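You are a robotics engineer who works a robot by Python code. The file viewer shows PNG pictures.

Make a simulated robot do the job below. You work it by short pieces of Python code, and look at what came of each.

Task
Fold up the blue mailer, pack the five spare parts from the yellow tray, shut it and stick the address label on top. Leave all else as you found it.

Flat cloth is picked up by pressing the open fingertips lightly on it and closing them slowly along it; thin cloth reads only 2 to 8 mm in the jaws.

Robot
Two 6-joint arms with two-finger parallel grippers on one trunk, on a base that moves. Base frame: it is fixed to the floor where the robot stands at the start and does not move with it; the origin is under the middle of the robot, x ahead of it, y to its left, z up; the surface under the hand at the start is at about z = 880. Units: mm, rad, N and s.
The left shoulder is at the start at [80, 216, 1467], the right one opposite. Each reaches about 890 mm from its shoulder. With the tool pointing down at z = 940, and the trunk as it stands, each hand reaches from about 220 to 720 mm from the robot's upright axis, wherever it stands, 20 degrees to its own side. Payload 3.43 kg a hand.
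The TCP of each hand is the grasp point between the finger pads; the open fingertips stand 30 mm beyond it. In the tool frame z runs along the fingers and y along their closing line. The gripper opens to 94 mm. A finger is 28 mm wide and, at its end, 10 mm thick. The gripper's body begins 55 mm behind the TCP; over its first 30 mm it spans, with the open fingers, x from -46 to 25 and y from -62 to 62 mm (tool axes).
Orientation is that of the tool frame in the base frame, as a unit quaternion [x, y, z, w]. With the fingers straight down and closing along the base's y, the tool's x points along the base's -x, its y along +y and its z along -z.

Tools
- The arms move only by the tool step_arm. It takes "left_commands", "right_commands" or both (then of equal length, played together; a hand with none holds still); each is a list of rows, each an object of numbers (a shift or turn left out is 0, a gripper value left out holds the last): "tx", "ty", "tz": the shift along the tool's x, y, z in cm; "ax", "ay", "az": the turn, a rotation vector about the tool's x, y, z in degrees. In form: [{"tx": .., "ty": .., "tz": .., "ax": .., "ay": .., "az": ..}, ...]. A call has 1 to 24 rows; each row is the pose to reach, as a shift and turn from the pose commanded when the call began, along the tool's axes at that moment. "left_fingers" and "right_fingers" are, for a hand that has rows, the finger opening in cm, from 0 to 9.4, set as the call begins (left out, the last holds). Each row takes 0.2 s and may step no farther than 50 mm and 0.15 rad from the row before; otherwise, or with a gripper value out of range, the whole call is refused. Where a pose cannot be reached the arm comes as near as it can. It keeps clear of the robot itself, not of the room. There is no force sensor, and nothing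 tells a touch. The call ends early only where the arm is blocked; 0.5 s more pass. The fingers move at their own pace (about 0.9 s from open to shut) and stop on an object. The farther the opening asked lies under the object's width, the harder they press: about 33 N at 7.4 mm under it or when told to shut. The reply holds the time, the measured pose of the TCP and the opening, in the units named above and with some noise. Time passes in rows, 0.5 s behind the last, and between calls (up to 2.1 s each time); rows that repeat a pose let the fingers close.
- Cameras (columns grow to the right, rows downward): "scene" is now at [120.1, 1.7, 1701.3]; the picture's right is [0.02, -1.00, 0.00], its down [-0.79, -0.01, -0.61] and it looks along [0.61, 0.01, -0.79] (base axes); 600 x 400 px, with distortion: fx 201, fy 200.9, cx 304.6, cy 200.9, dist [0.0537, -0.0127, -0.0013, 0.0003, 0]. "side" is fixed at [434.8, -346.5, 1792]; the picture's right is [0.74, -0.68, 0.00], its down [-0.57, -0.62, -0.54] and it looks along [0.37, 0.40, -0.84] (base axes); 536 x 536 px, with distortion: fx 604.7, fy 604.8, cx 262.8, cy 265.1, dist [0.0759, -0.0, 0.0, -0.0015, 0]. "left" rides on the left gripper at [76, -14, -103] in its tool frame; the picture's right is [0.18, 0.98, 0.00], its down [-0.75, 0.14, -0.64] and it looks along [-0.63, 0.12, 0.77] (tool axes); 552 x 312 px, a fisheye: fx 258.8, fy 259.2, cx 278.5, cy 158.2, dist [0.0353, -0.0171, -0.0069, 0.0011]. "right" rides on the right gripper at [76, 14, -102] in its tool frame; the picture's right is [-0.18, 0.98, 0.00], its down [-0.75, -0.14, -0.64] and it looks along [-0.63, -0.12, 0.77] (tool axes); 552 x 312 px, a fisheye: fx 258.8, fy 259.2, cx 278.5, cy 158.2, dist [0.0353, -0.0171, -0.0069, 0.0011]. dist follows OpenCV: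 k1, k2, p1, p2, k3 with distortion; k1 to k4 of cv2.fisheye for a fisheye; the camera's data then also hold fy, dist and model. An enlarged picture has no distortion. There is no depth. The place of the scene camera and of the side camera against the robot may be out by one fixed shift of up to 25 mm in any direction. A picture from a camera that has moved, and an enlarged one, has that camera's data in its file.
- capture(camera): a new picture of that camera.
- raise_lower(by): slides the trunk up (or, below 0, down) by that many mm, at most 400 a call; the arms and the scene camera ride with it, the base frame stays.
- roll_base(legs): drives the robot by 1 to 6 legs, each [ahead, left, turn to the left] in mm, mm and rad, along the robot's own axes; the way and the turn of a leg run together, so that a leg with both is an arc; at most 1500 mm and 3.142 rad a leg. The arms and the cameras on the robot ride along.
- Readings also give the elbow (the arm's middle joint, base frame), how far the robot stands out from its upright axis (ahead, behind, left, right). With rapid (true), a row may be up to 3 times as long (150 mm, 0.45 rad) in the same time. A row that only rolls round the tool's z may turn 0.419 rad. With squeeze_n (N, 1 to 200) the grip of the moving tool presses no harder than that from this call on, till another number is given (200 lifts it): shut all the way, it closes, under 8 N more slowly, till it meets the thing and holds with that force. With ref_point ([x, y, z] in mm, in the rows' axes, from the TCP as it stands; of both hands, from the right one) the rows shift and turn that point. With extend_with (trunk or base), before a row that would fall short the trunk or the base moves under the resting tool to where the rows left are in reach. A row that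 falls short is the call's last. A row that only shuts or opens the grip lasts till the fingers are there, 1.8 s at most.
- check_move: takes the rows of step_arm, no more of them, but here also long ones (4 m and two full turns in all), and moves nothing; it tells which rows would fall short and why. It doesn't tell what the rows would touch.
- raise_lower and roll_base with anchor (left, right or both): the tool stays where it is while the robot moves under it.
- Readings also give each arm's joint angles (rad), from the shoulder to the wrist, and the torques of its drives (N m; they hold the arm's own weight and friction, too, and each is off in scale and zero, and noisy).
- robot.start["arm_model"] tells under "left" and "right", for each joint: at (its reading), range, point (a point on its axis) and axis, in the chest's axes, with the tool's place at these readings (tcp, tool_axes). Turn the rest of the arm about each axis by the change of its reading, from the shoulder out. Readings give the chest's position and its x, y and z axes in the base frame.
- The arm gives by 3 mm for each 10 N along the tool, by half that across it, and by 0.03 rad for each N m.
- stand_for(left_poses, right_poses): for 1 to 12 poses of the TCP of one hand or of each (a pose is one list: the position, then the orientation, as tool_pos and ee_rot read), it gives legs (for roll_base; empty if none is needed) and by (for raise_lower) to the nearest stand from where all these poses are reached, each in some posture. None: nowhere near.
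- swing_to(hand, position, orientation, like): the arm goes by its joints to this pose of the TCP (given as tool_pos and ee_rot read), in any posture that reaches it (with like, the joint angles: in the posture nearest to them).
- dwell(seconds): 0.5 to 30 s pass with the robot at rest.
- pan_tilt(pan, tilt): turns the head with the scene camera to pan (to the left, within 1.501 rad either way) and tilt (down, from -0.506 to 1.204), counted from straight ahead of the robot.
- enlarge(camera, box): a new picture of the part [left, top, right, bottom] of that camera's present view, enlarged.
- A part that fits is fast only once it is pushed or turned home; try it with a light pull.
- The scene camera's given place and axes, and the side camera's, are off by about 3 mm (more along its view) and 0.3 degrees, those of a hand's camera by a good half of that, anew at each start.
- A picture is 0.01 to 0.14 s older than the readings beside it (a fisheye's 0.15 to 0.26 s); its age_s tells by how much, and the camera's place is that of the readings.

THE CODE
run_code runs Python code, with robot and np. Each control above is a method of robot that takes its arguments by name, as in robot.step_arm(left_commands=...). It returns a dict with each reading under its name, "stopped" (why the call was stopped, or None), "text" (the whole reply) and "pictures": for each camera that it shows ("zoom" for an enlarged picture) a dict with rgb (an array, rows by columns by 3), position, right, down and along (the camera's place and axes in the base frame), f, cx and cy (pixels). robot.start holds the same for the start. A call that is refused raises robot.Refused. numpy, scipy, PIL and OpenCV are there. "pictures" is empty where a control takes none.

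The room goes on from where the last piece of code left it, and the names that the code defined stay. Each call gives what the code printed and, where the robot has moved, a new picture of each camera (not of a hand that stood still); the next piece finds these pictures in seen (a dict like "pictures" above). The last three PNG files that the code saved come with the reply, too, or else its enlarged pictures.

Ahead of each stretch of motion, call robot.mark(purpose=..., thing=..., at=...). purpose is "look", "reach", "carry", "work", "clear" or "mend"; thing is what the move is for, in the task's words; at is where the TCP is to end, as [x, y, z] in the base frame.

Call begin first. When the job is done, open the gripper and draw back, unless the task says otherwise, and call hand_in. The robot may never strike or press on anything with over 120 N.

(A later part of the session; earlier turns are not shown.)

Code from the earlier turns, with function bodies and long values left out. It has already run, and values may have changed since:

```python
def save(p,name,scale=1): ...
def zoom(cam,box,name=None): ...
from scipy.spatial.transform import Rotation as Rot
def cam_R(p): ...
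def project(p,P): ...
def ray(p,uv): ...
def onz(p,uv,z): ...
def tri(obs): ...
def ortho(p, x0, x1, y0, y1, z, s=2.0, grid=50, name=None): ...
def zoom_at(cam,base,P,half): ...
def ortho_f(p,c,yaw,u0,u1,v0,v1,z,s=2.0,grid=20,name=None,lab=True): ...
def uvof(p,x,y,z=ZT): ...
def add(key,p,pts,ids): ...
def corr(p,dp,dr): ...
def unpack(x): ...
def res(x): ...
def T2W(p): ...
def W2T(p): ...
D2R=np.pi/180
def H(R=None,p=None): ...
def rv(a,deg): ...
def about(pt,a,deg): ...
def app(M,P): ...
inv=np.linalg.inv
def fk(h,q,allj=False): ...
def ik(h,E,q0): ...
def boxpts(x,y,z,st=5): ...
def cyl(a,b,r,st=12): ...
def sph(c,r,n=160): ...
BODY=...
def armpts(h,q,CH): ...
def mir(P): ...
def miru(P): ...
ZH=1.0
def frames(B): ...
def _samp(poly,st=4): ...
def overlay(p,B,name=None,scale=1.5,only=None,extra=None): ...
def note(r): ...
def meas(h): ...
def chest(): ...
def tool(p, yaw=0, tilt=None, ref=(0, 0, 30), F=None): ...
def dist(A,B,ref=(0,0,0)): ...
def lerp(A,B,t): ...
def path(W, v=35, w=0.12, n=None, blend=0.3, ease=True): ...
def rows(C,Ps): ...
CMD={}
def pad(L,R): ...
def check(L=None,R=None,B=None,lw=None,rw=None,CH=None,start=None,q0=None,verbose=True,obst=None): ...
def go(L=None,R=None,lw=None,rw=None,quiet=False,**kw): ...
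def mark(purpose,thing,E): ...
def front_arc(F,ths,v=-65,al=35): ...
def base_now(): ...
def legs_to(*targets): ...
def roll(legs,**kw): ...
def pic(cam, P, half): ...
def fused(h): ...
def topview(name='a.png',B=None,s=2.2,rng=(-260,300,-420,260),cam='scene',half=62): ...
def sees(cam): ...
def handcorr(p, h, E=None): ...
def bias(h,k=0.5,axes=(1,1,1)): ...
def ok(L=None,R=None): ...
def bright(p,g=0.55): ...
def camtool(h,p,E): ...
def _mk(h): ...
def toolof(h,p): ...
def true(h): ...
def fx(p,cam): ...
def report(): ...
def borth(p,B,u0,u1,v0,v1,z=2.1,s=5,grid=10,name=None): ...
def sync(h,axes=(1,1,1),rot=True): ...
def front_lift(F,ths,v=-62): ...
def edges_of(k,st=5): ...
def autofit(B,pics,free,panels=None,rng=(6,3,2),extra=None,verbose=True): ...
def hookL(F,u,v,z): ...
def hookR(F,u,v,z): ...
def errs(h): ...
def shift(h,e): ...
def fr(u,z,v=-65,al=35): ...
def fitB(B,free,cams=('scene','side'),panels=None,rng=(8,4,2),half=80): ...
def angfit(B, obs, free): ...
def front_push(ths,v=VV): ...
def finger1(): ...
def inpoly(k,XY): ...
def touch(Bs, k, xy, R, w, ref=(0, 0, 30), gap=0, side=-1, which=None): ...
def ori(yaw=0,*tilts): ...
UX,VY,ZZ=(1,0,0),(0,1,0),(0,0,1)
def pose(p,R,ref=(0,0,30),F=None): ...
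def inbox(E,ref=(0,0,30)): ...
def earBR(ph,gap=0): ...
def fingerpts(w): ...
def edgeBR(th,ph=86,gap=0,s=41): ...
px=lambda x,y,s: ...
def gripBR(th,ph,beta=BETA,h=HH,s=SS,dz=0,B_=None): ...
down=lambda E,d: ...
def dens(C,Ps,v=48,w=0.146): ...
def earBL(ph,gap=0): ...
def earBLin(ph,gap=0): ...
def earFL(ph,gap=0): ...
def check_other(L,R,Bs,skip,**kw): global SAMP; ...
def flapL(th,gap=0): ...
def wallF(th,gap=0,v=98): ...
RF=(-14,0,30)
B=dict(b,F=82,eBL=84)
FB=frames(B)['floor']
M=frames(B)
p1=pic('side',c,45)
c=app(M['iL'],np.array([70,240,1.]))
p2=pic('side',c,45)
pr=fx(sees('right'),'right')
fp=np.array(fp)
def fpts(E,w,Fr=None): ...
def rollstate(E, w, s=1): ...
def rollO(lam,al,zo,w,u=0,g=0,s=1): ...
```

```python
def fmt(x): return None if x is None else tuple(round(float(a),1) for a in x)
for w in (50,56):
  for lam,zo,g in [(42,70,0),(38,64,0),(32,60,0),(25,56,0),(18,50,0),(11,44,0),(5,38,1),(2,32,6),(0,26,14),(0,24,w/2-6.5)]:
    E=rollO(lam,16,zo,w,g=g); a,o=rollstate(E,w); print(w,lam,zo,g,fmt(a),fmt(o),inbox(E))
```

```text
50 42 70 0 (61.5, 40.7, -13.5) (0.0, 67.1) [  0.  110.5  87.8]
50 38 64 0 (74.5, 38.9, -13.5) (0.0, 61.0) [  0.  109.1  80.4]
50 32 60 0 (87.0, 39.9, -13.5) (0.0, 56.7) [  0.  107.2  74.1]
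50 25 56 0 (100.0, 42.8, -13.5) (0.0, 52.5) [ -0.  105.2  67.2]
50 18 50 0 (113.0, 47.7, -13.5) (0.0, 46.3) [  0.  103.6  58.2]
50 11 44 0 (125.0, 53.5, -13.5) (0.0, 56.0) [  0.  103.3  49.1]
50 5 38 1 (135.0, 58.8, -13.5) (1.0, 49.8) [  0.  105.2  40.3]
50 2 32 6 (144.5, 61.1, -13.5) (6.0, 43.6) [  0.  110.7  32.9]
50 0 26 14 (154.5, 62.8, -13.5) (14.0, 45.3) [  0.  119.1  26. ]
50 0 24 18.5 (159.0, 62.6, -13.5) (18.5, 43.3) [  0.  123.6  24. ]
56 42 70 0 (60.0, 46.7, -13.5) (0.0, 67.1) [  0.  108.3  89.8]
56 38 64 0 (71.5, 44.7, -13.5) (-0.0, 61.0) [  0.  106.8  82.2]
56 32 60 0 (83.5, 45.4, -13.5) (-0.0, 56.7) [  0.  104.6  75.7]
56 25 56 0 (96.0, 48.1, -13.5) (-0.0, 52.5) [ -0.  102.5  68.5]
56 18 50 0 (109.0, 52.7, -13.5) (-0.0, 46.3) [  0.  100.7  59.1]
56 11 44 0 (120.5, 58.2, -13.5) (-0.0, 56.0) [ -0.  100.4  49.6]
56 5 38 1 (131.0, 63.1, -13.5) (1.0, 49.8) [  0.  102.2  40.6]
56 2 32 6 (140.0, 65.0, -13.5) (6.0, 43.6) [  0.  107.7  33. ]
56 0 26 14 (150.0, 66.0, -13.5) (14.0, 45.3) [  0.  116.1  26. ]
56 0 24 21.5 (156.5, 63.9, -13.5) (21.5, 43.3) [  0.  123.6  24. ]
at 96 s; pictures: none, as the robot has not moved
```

```python
W=[CMD['left']]+[flapL(t) for t in (10,24,40,52,61)]
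L=path(W,v=16,w=0.08)
print(len(L), ok(L))
check_other(L,None,B,['oL','tL','iL'])
mark('work','left side wall of the mailer',L[-1])
go(L)
```

```text
8 True
n=8 left -dq -0.09@1; left body-box 30.36@0 F; left fing-box 31.69@7 eFL; left jointmargin 0.79@7 j3; left tip-z -32.47@0; right -dq -0.05@0; right body-box 1.39@7 F; right body-z 61.53@0; right fing-box 0.31@0 eBR; right jointmargin 0.76@7 j5; right tip-z -9.26@0
left tip [-191.6  -41.6   36.4] err [-1.8 -0.4 -1.4] rot err [0.29 0.03 0.56] w 0.1 tq [-0.06, 4.23, 0.34, 9.28, 1.37, 0.97, -0.23]
right tip [ -93.5 -320.9    8.9] err [ 0.3 -0.2 11.9] rot err [ 0.16 -1.03 -0.48] w 6.8 tq [-2.97, 3.47, -0.42, -1.81, 1.72, -0.35, -0.42]
at 98 s; pictures: scene, left, side
```

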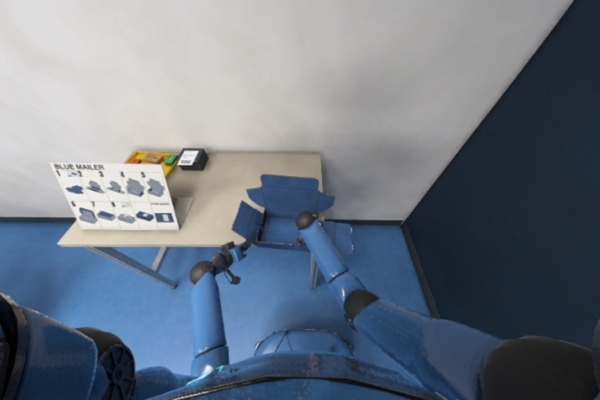

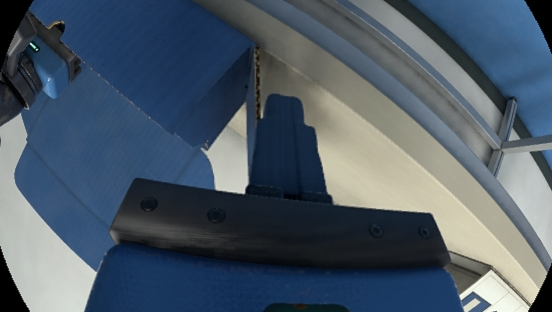

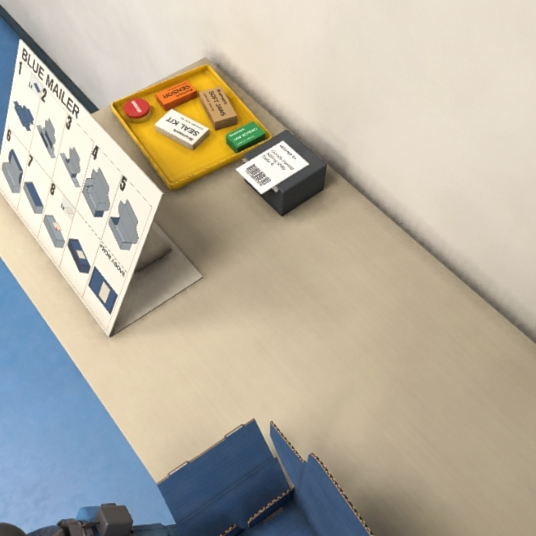

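```python
B1=dict(B,oL=60)
c=app(FB,np.array([0,20,60.]))
ps=pic('scene',c,60); pd_=pic('side',app(FB,np.array([20,160,100.])),80); pl=fx(sees('left'),'left')
b=autofit(B1,[ps,pd_],['u','v','yaw','B','oL','F'],rng=(10,5,2))
overlay(ps,b,'s1.png',1.5)
p2=pic('side',app(FB,np.array([70,185,130.])),45); overlay(p2,b,'s2.png',1.8,only=['iL','tL','oL','wL','lid'])
overlay(pl,b,'s3.png',2)
```

```text
{'u': (-124.96, 0.3), 'v': (-209.49, 0.3), 'yaw': (-4.42, 0.1), 'B': (91.1, 0.1), 'oL': (56.46, 0.2), 'F': (80.57, 0.3)} n 272 med 0.84
at 98 s; pictures: s1.png, s2.png, s3.png
```

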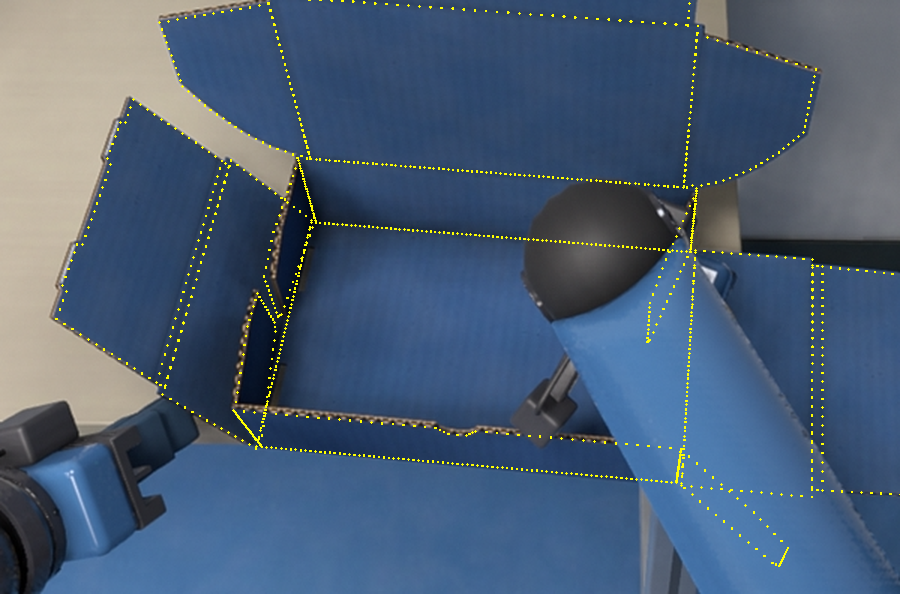

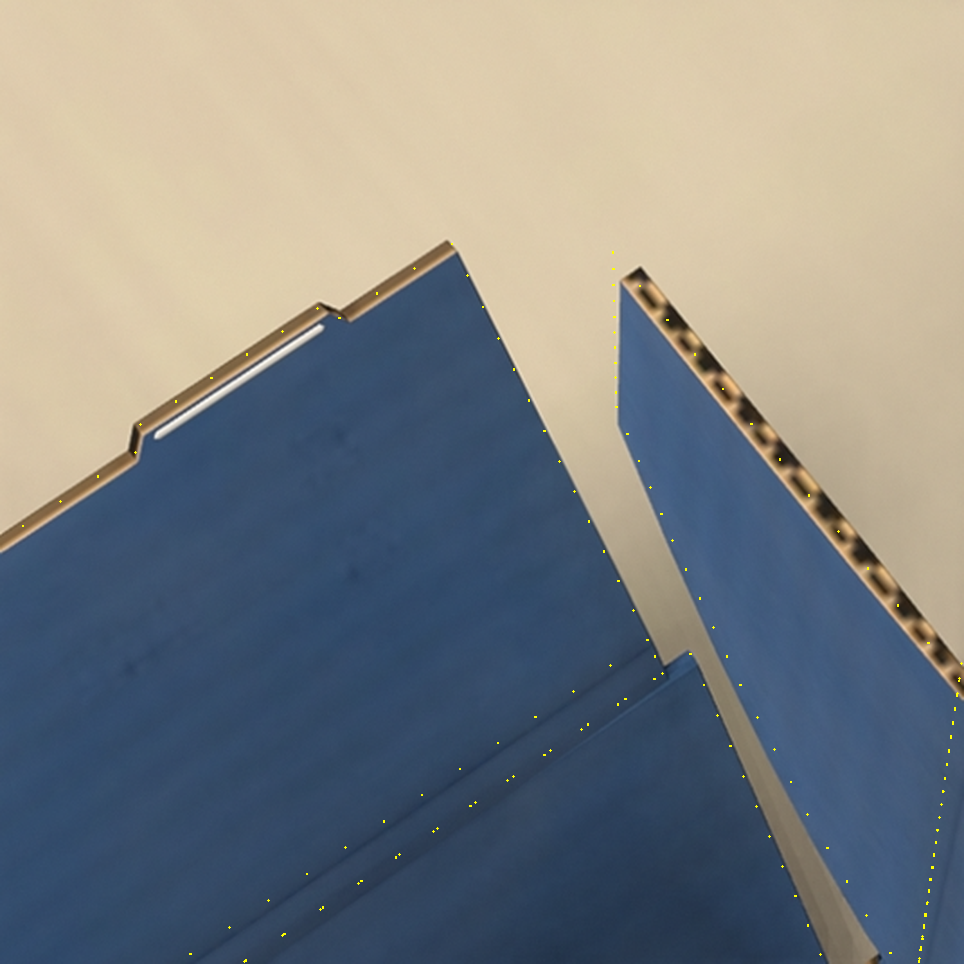

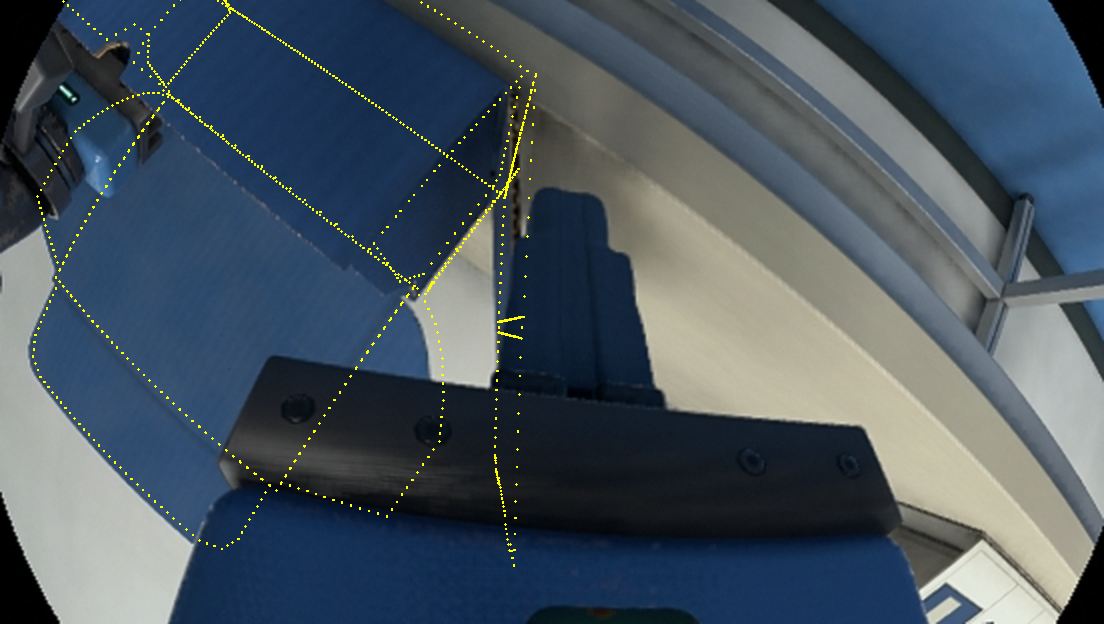

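```python
if 'frames0' not in globals(): frames0=frames
def frames(B):
    M=frames0(B)
    if any(k in B for k in('rx','ry','dz')):
        F=M['floor']; 
        D=F@H(None,[0,B.get('pv',-162),B.get('dz',0)])@H(Rot.from_euler('xy',[B.get('rx',0),B.get('ry',0)],degrees=True).as_matrix(),[0,0,0])@H(None,[0,-B.get('pv',-162),0])@inv(F)
        M={k:D@v for k,v in M.items()}
    return M
b2=autofit(dict(b,rx=0.5,ry=0),[ps,pd_,pl],['u','v','yaw','B','oL','F','rx','ry'],rng=(10,5,2))
overlay(ps,b2,'s1.png',1.5); overlay(pl,b2,'s3.png',2)
pr=fx(sees('right'),'right'); overlay(pr,b2,'s2.png',2)
```

```text
{'u': (-125.72, 0.3), 'v': (-208.92, 0.2), 'yaw': (-4.03, 0.1), 'B': (91.76, 0.1), 'oL': (55.81, 0.2), 'F': (79.91, 0.9), 'rx': (1.1, 0.0), 'ry': (0.51, 0.1)} n 430 med 0.93
at 98 s; pictures: s1.png, s3.png, s2.png
```

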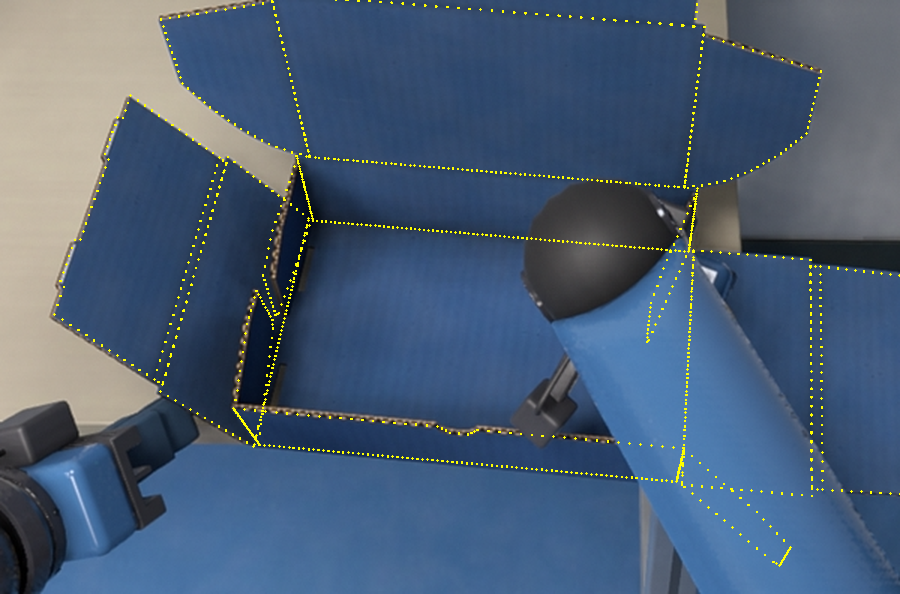

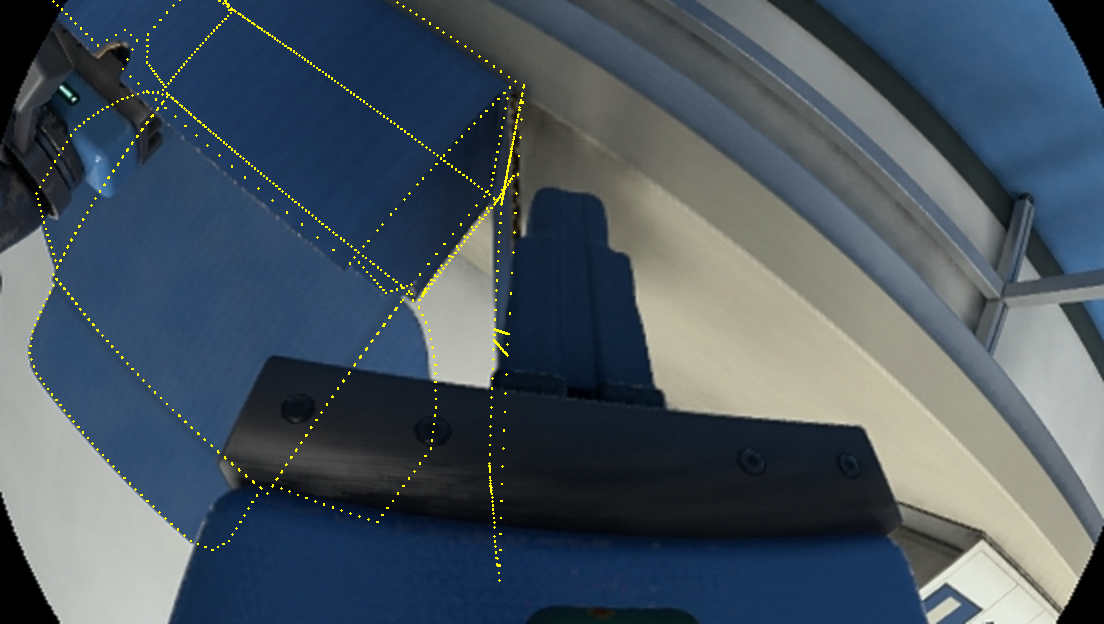

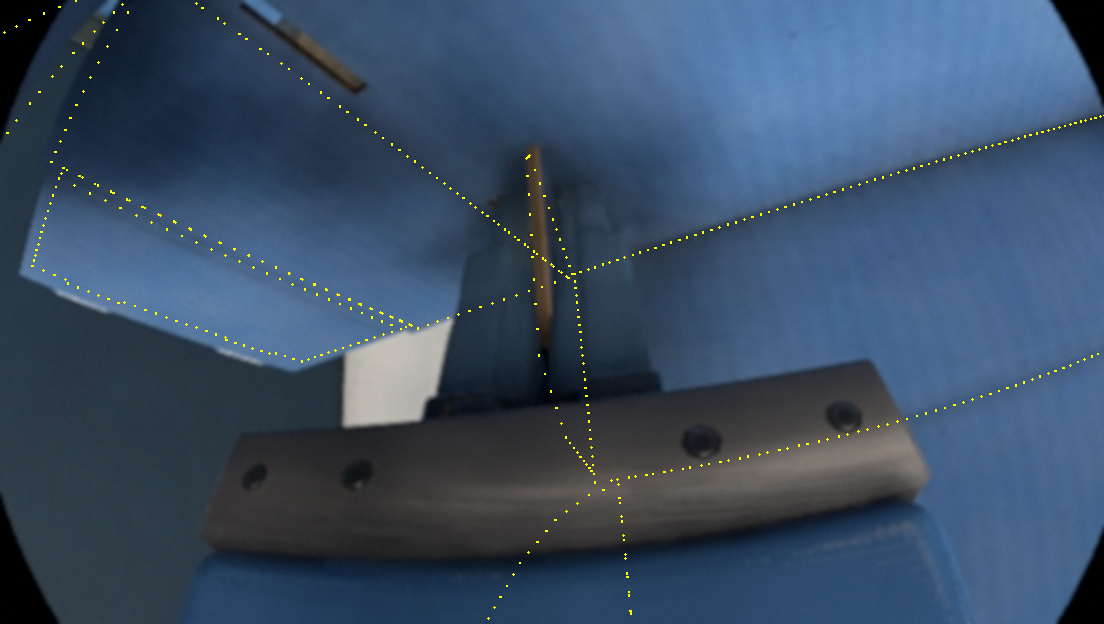

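```python
M=frames(b2); Fl=M['floor']
def onplane(p,uv,Fr,axis,val):
    o=np.array(p['position'],float); d=ray(p,uv); o=app(inv(Fr),o); d=Fr[:3,:3].T@d
    t=(val-o[axis])/d[axis]; return o+t*d
print('tip corner in iL frame',onplane(p2,px(457,251,1.8),M['iL'],2,2.0))
print('tL corner',onplane(p2,px(665,670,1.8),M['iL'],2,2.0),'oL corner',onplane(p2,px(692,655,1.8),M['oL'],2,2.0))
for q in [(618,423),(621,281)]: print('wing',onplane(p2,px(*q,1.8),Fl,1,181.))
print(app(inv(Fl)@M['wL'],np.array([[222,181,2.],[280.5,181,2.]])))
```

```text
tip corner in iL frame [ 74.153 280.075   2.   ]
tL corner [ 77.528 201.816   2.   ] oL corner [ 81.63  201.262   2.   ]
wing [ 76.706 181.    137.541]
wing [ 75.314 181.    194.499]
[[ 74.252 181.    143.408]
 [ 72.567 181.    201.884]]
at 98 s; pictures: none, as the robot has not moved
```

```python
B=dict(B,u=-125.3,v=-209.2,yaw=-4.1,B=91.3,F=81); FB=frames(B)['floor']
def flapS(th,u,h,al,lam,s=1,gap=0):
    k='oL' if s>0 else 'oR'
    return touch(dict(B,**{k:th}),k,(u,s*(126.7+h)),ori(0,(VY,-al),(UX,-s*lam)),0,ref=(0,0,30),gap=gap)
print(inbox(CMD['left']))
W1=[CMD['left'],flapS(68,-58,56,42,38),flapS(77,-36,61,33,48),flapS(83,-14,64,25,55)]
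for E in W1: print(inbox(E))
L1=path(W1,v=16,w=0.08)
print(len(L1),ok(L1))
check_other(L1,None,dict(B,oL=80),['oL','tL','iL'])
w=52
TAB=[(55,22,62,-8,0),(47,19,64,-4,0),(39,16,63,-2,0),(32,14,60,0,0),(25,12,56,0,0),(18,11,50,0,0),(11,10,44,0,0),(5,9,38,0,1),(2,8,32,0,6),(0,8,26,0,14),(0,8,24,0,w/2-6.5)]
W2=[rollO(l,a,z,w,u=u,g=g) for l,a,z,u,g in TAB]
for t,E in zip(TAB,W2):
    a,o=rollstate(E,w); print(t,fmt(a),fmt(o),inbox(E))
check_other(L1+dens(L1[-1],W2),None,dict(B,oL=90,eFL=90,eBL=90),['oL','tL','iL'],lw=52); print(ok(L1+dens(L1[-1],W2)))
```

```text
[-76.3 163.   37.8]
[-76.3 163.   37.8]
[-58.  160.8  47.6]
[-36.  150.9  58. ]
[-14.  143.5  63.4]
9 True
n=9 left -dq -0.09@7; left body-box 62.98@2 F; left body-z 50.75@8; left fing-box 8.19@8 eFL; left jointmargin 0.46@8 j5; left tip-z 29.03@0; right -dq -0.05@0; right body-box 1.1@8 F; right body-z 61.53@0; right fing-box 0.34@0 eBR; right jointmargin 0.75@0 j5; right tip-z -9.26@0
(55, 22, 62, -8, 0) (54.0, 35.2, -21.0) (0.0, 59.0) [ -8.  116.2  84.6]
(47, 19, 64, -4, 0) (62.5, 38.3, -17.2) (-0.0, 60.9) [ -4.  112.2  84.2]
(39, 16, 63, -2, 0) (73.5, 40.2, -15.5) (0.0, 60.0) [ -2.  108.7  80.4]
(32, 14, 60, 0, 0) (85.0, 41.8, -13.6) (0.0, 57.1) [  0.  106.1  74.6]
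(25, 12, 56, 0, 0) (97.5, 44.5, -13.7) (0.0, 53.4) [  0.  103.9  67.7]
(18, 11, 50, 0, 0) (110.5, 49.0, -13.7) (0.0, 47.5) [  0.  102.3  58.5]
(11, 10, 44, 0, 0) (122.0, 54.4, -13.8) (-0.0, 57.8) [  0.  102.   49.3]
(5, 9, 38, 0, 1) (132.5, 59.2, -13.8) (1.0, 51.9) [  0.  104.   40.4]
(2, 8, 32, 0, 6) (141.5, 61.0, -13.9) (6.0, 46.0) [  0.  109.6  33. ]
(0, 8, 26, 0, 14) (152.5, 62.2, -13.9) (14.0, 43.8) [  0.  118.1  26. ]
(0, 8, 24, 0, 19.5) (157.5, 61.3, -13.9) (19.5, 41.8) [  0.  123.6  24. ]
n=22 arm-arm 73.69@18; left -dq -0.13@17; left body-box 26.8@19 lid; left body-z 50.75@8; left fing-box 0.49@5 eFL; left jointmargin 0.36@15 j5; left tip-z 15.22@0; right -dq -0.05@0; right body-box 1.1@21 F; right body-z 61.53@0; right fing-box 0.34@0 eBR; right jointmargin 0.75@0 j5; right tip-z -9.26@0
True
at 98 s; pictures: scene, side
```

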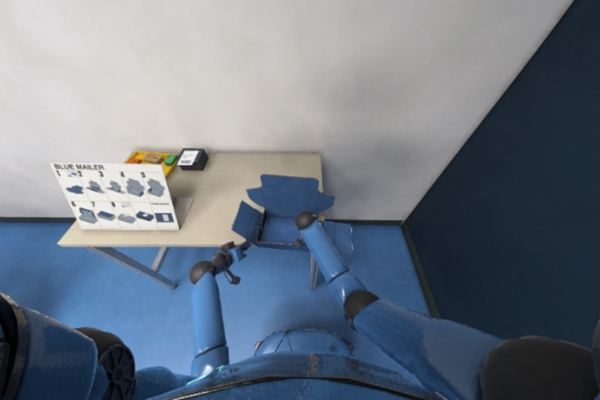

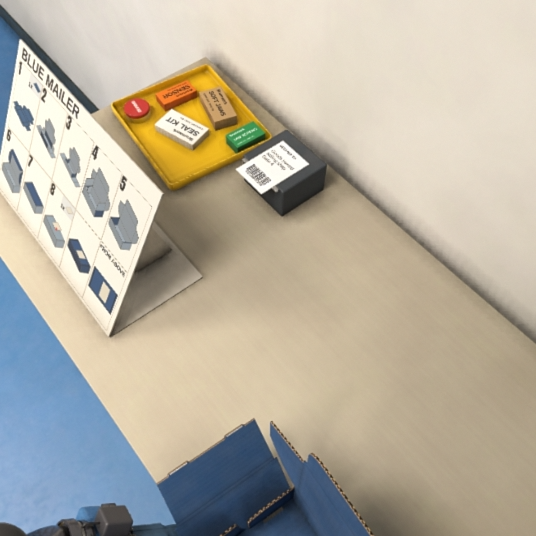

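```python
z=zoom('left',[225,70,325,170]); save(bright(z,0.6),'s1.png',1.6)
p=pic('scene',app(FB,np.array([-75,165,50.])),18); save(bright(p,0.7),'s2.png',1.5)
X=app(inv(frames(b2)['oL'])@true('left'),np.array([[-14,-17,10],[-14,-12,14],[-14,-11,26],[-14,-7,30],[-14,-18,-12],[14,-17,10]],float)); print(np.round(X,1))
```

```text
[[ -83.   192.6    6.3]
 [ -80.2  190.5    1. ]
 [ -71.2  182.7   -0.9]
 [ -68.3  180.4   -5.2]
 [ -99.5  207.     9.1]
 [-101.6  171.7    4.9]]
at 98 s; pictures: s1.png, s2.png
```

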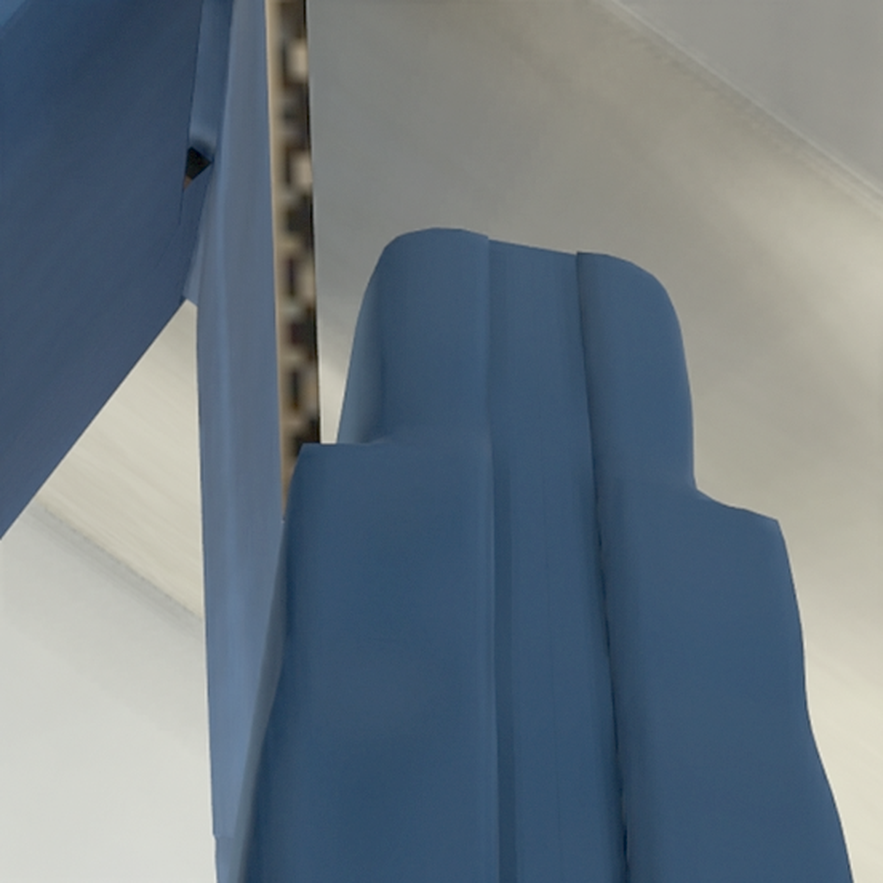

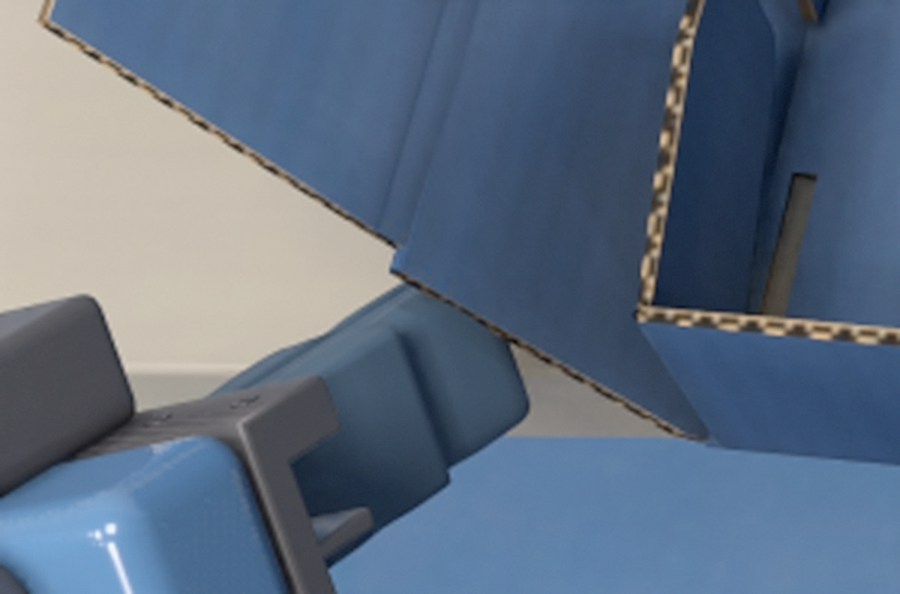

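```python
def oriS(lam,al,s=1): return ori(0,(UX,-s*lam),(VY,-al))
def flapS(th,u,h,al,lam,s=1,gap=0):
    k='oL' if s>0 else 'oR'
    return touch(dict(B,**{k:th}),k,(u,s*(126.7+h)),oriS(lam,al,s),0,ref=(-14,-9*s,28),gap=gap)
def rollO(lam,al,zo,w,u=0,g=0,s=1):
    R=oriS(lam,al,s); ref=(0,s*(w/2+1.6),30); E=pose([u,s*130,zo],R,ref=ref)
    fp=np.array(fingerpts(w)); X=app(inv(FB)@E,fp); X[:,1]*=s
    out=X[(s*fp[:,1]>0)&(X[:,2]<77)]
    dv=127.7+g-out[:,1].min()
    return pose([u,s*(130+dv),zo],R,ref=ref)
def flapinfo(E,s=1,w=0):
    fp=np.array(fingerpts(w)); k='oL' if s>0 else 'oR'
    for th in np.arange(20,100,0.25):
        X=app(inv(frames(dict(B,**{k:th}))[k])@E,fp); m=(np.abs(X[:,0])<81)&(s*X[:,1]>126.7)&(s*X[:,1]<282)
        if not m.any(): return None
        if X[m,2].max()<=0:
            j=np.argmax(np.where(m,X[:,2],-1e9)); st=app(inv(frames(dict(B,**{k:th}))[k])@E,np.array([[-14,-17*s,11.],[14,-17*s,11],[14,-9*s,28]]))
            return th,fmt(X[j]),fmt(fp[j]),[fmt(x[[0,2]]) for x in st]
W1=[CMD['left'],flapS(64,-69,58,49,30),flapS(72,-68,61,43,43),flapS(78,-52,66,35,51),flapS(83,-4,69,22,55)]
L1=path(W1,v=16,w=0.09)
for E in [CMD['left']]+L1: print(inbox(E),flapinfo(E))
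print(len(L1),ok(L1))
check_other(L1,None,dict(B,oL=80),['oL','tL','iL'])
w=52
TAB=[(55,20,59,4,0),(47,18,62,4,0),(39,16,62,4,0),(32,14,60,4,0),(25,12,56,4,0),(18,11,50,3,0),(11,10,44,2,0),(5,9,38,1,1),(2,8,32,0,6),(0,8,26,0,14),(0,8,24,0,w/2-6.5)]
W2=[rollO(l,a,z,w,u=u,g=g) for l,a,z,u,g in TAB]
for t,E in zip(TAB,W2):
    a,o=rollstate(E,w); print(t,fmt(a),fmt(o),inbox(E))
check_other(dens(L1[-1],W2),None,dict(B,oL=90,eFL=90,eBL=90),['oL','tL','iL'],lw=52,start={'left':L1[-1],'right':CMD['right']}); print(ok(L1+dens(L1[-1],W2)))
```

```text
[-76.3 163.   37.8] (np.float64(61.0), (-80.9, 197.7, -0.2), (-12.6, -12.2, 12.0), [(-80.6, 4.6), (-99.4, 4.7), (-87.0, -3.8)])
[-75.9 162.5  37.9] (np.float64(61.25), (-80.8, 197.5, -0.0), (-12.6, -12.2, 12.0), [(-80.8, 4.9), (-99.7, 3.9), (-87.0, -4.1)])
[-75.2 161.8  38.1] (np.float64(62.0), (-80.8, 197.0, -0.1), (-12.6, -12.2, 12.0), [(-81.1, 4.8), (-100.2, 2.1), (-87.1, -5.1)])
[-74.6 161.   38.2] (np.float64(62.75), (-80.9, 196.5, -0.2), (-12.6, -12.2, 12.0), [(-81.5, 4.7), (-100.7, 0.3), (-87.2, -6.0)])
[-74.1 160.   38.5] (np.float64(63.5), (-80.9, 196.2, -0.2), (-12.6, -12.2, 12.0), [(-81.9, 4.6), (-101.0, -1.5), (-87.3, -6.7)])
[-73.6 158.5  39. ] (np.float64(64.5), (-72.3, 187.4, -0.0), (-12.5, -9.8, 24.0), [(-82.2, 4.4), (-101.2, -2.9), (-87.4, -6.9)])
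[-73.3 156.4  40.1] (np.float64(66.75), (-70.8, 186.0, -0.1), (-12.5, -9.3, 26.0), [(-82.1, 3.0), (-101.2, -4.8), (-87.7, -7.1)])
[-72.8 153.6  41.9] (np.float64(69.5), (-70.2, 187.0, -0.1), (-12.5, -9.3, 26.0), [(-80.9, 1.2), (-100.7, -5.6), (-87.8, -6.1)])
[-70.6 150.8  44.2] (np.float64(72.25), (-66.1, 186.8, -0.2), (-12.5, -8.2, 28.0), [(-77.5, -0.6), (-98.1, -6.2), (-86.0, -4.9)])
[-66.7 148.1  46.8] (np.float64(75.0), (-61.7, 188.6, -0.2), (-12.5, -8.2, 28.0), [(-72.1, -2.5), (-93.7, -7.0), (-82.5, -3.9)])
[-58.2 145.6  49.5] (np.float64(77.25), (-52.4, 190.5, -0.1), (-12.5, -8.2, 28.0), [(-61.5, -3.8), (-84.3, -7.3), (-74.3, -2.8)])
[-45.9 143.4  51.9] (np.float64(79.5), (-39.3, 192.0, -0.3), (-12.5, -8.2, 28.0), [(-47.1, -5.2), (-71.0, -7.8), (-62.2, -2.2)])
[-32.6 141.5  53.8] (np.float64(81.0), (-25.1, 193.2, -0.1), (-12.5, -8.2, 28.0), [(-31.7, -5.9), (-56.6, -7.8), (-48.9, -1.4)])
[-19.2 139.7  55.6] (np.float64(82.5), (-10.8, 194.2, -0.1), (-12.5, -8.2, 28.0), [(-16.3, -6.7), (-41.9, -8.1), (-35.4, -0.9)])
[-13.8 139.1  56.3] (np.float64(83.0), (-5.1, 194.6, -0.0), (-12.5, -8.2, 28.0), [(-10.1, -6.9), (-36.1, -8.1), (-30.0, -0.7)])
14 True
n=14 left -dq -0.1@1; left body-box 64.39@0 F; left body-z 41.98@10; left fing-box 7.35@13 eFL; left jointmargin 0.32@13 j5; left tip-z 26.68@2; right -dq -0.05@0; right body-box 1.1@13 F; right body-z 61.53@0; right fing-box 0.34@0 eBR; right jointmargin 0.75@0 j5; right tip-z -9.26@0
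(55, 20, 59, 4, 0) (64.5, 30.8, -24.6) (0.0, 63.8) [ -3.7 111.9  80.2]
(47, 18, 62, 4, 0) (69.0, 35.9, -21.8) (0.0, 66.3) [ -2.2 108.9  81.2]
(39, 16, 62, 4, 0) (77.5, 39.1, -19.0) (0.0, 65.9) [ -0.8 106.3  78.7]
(32, 14, 60, 4, 0) (87.0, 41.6, -16.7) (0.0, 63.4) [  0.5 104.3  74.2]
(25, 12, 56, 4, 0) (98.5, 44.5, -14.5) (-0.0, 58.9) [  1.6 102.7  67.4]
(18, 11, 50, 3, 0) (111.0, 49.1, -14.0) (0.0, 52.7) [  1.4 101.5  58.4]
(11, 10, 44, 2, 0) (122.5, 54.6, -13.6) (-0.0, 62.7) [  1.1 101.5  49.2]
(5, 9, 38, 1, 1) (132.5, 59.2, -13.6) (1.0, 56.3) [  0.6 103.8  40.4]
(2, 8, 32, 0, 6) (141.5, 61.0, -14.1) (6.0, 49.9) [ -0.1 109.6  33. ]
(0, 8, 26, 0, 14) (152.5, 62.2, -13.9) (14.0, 43.8) [  0.  118.1  26. ]
(0, 8, 24, 0, 19.5) (157.5, 61.3, -13.9) (19.5, 41.8) [  0.  123.6  24. ]
n=11 arm-arm 73.68@7; left -dq -0.7@0; left body-box 26.92@8 wL; left body-z 69.78@0; left fing-box 4.24@4 eBL; left jointmargin 0.3@0 j5; left tip-z 22.05@10; right -dq -0.05@0; right body-box 1.1@10 F; right body-z 61.53@0; right fing-box 0.34@0 eBR; right jointmargin 0.75@0 j5; right tip-z -9.26@0
True
at 98 s; pictures: scene, side
```

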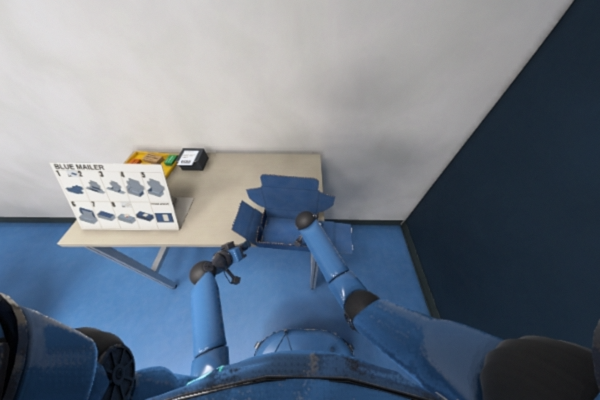

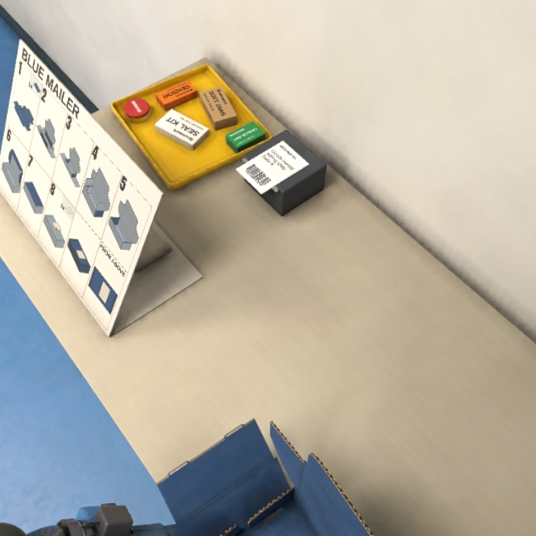

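```python
W1=[CMD['left'],flapS(64,-69.5,58,49,30),flapS(72,-70,61,43,43),flapS(76,-65,64,38,49),flapS(79,-42,68,31,53),flapS(82,-4,72,21,54)]
L1=path(W1,v=18,w=0.10,blend=0.2)
print(len(L1),ok(L1))
mark('work','left side wall of the mailer',L1[-1])
go(L1)
ps=pic('scene',app(FB,np.array([0,20,60.])),60); pd_=pic('side',app(FB,np.array([20,140,100.])),70); pl=fx(sees('left'),'left')
b=autofit(dict(B,oL=81,rx=0.5,pv=-126.7),[ps,pd_,pl],['u','v','yaw','B','oL','F','rx'],rng=(10,5,2))
overlay(ps,b,'s1.png',1.5); overlay(pd_,b,'s2.png',1.6); overlay(pl,b,'s3.png',2)
```

```text
13 True
left tip [-131.5  -67.    59.8] err [-2.2  0.8  0.5] rot err [-0.06 -0.08  0.28] w 0.1 tq [-0.87, 12.13, 0.5, 7.76, 1.35, 0.19, -0.19]
right tip [ -92.3 -320.8    9.1] err [ 1.5 -0.1 12.1] rot err [-0.52 -1.   -0.21] w 6.8 tq [-1.92, 4.92, 0.41, -1.97, 1.67, -0.34, -0.06]
{'u': (-127.45, 0.3), 'v': (-210.07, 0.2), 'yaw': (-3.38, 0.1), 'B': (90.66, 0.1), 'oL': (83.45, 0.1), 'F': (90.72, 0.8), 'rx': (0.08, 0.1)} n 350 med 0.71
at 101 s; pictures: scene, left, side, s1.png, s2.png, s3.png
```

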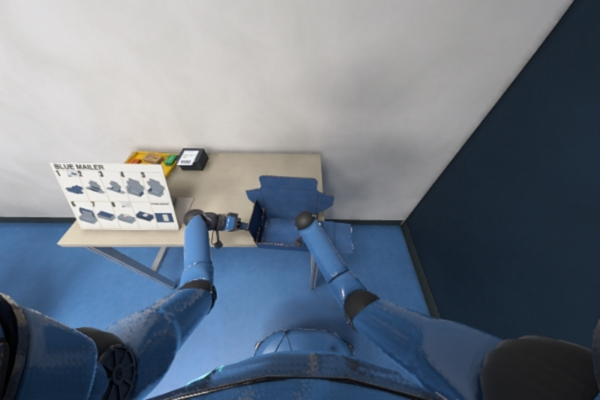

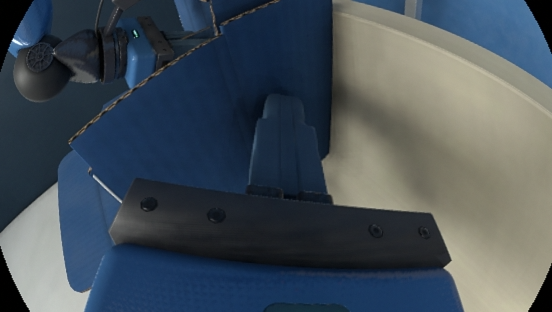

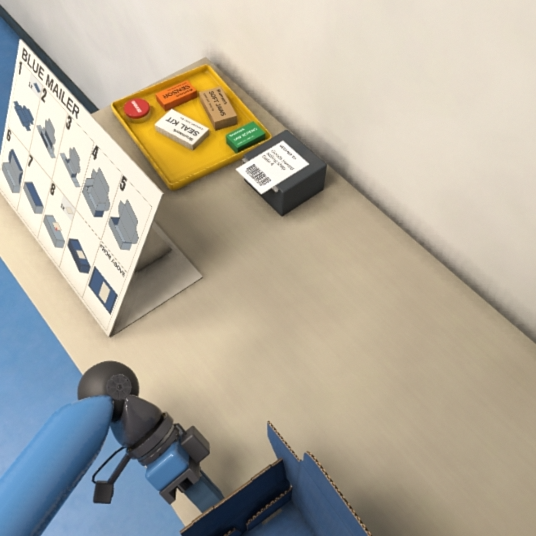

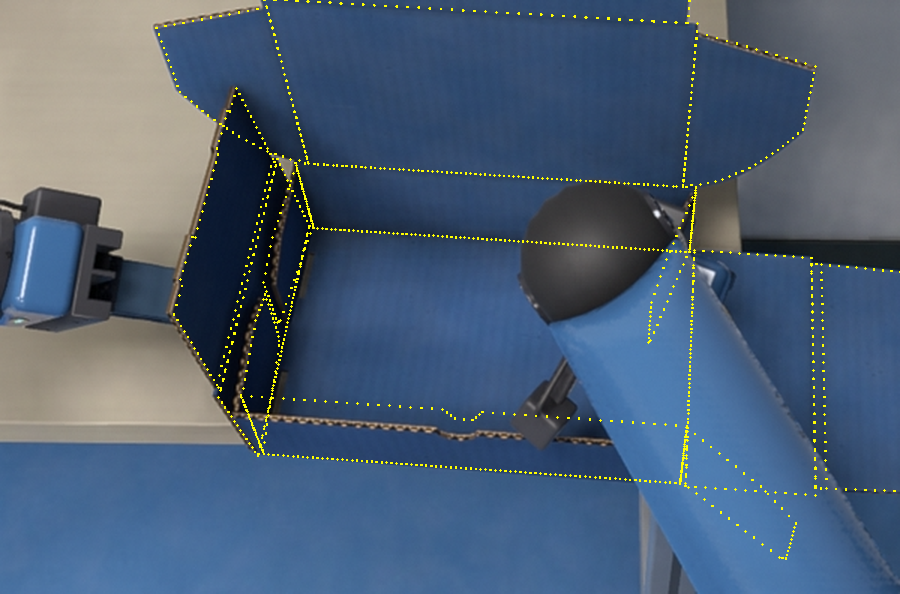

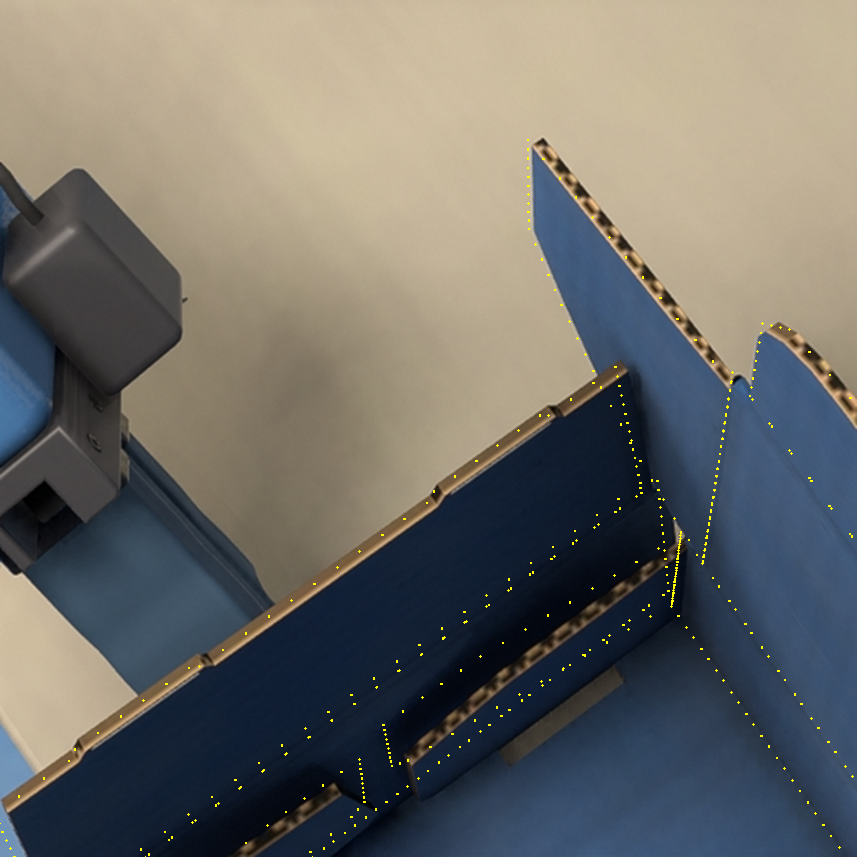

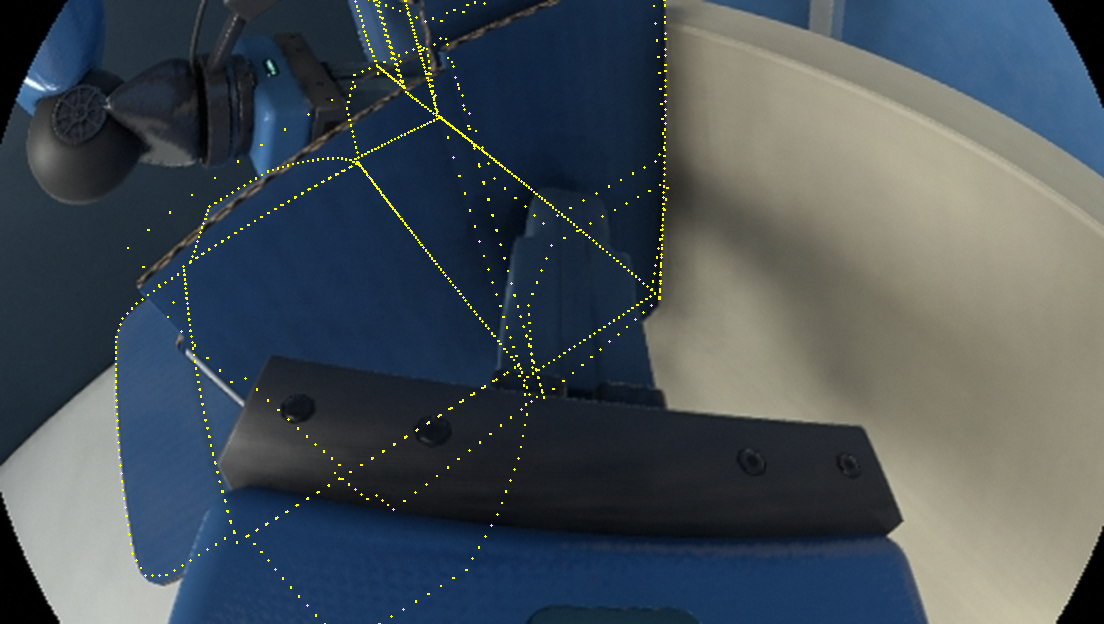

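```python
b1=dict(B,u=-124,v=-209,yaw=-3.6,B=90.7,oL=83,F=81,eFL=90,eBL=90)
pl=fx(sees('left'),'left'); print(W2T(app(true('left'),np.array([0,0,30.]))),W2T(app(CMD['left'],np.array([0,0,30.]))))
bl=autofit(b1,[pl],['u','v','oL','B'],panels=['oL','iL','flap','wR','lid'],rng=(14,8,4,2))
overlay(bright(pl,0.6) if isinstance(bright(pl,0.6),dict) else dict(pl,rgb=bright(pl,0.6)),bl,'s3.png',2.4,only=['oL','tL','iL','flap','F','eFL','wR'])
bs=autofit(b1,[ps],['u','v','yaw','oL','B','F'],rng=(10,5,2))
bd=autofit(b1,[pd_],['u','v','oL','B','eBL','eFL'],rng=(16,8,4,2))
overlay(pd_,bd,'s2.png',1.6)
```

```text
[-131.47  -66.97   59.84] [-129.237  -67.758   59.33 ]
{'u': (-120.52, 1.6), 'v': (-211.5, 0.3), 'oL': (84.39, 1.4), 'B': (91.85, 0.3)} n 78 med 0.15
{'u': (-126.36, 0.3), 'v': (-208.46, 0.3), 'yaw': (-3.67, 0.1), 'oL': (83.87, 0.1), 'B': (91.19, 0.1), 'F': (79.14, 0.3)} n 161 med 0.2
{'u': (-127.84, 1.5), 'v': (-215.88, 1.2), 'oL': (82.01, 0.5), 'B': (90.92, 0.4), 'eBL': (90.0, 33.3), 'eFL': (90.0, 33.3)} n 48 med 0.13
at 101 s; pictures: s3.png, s2.png
```

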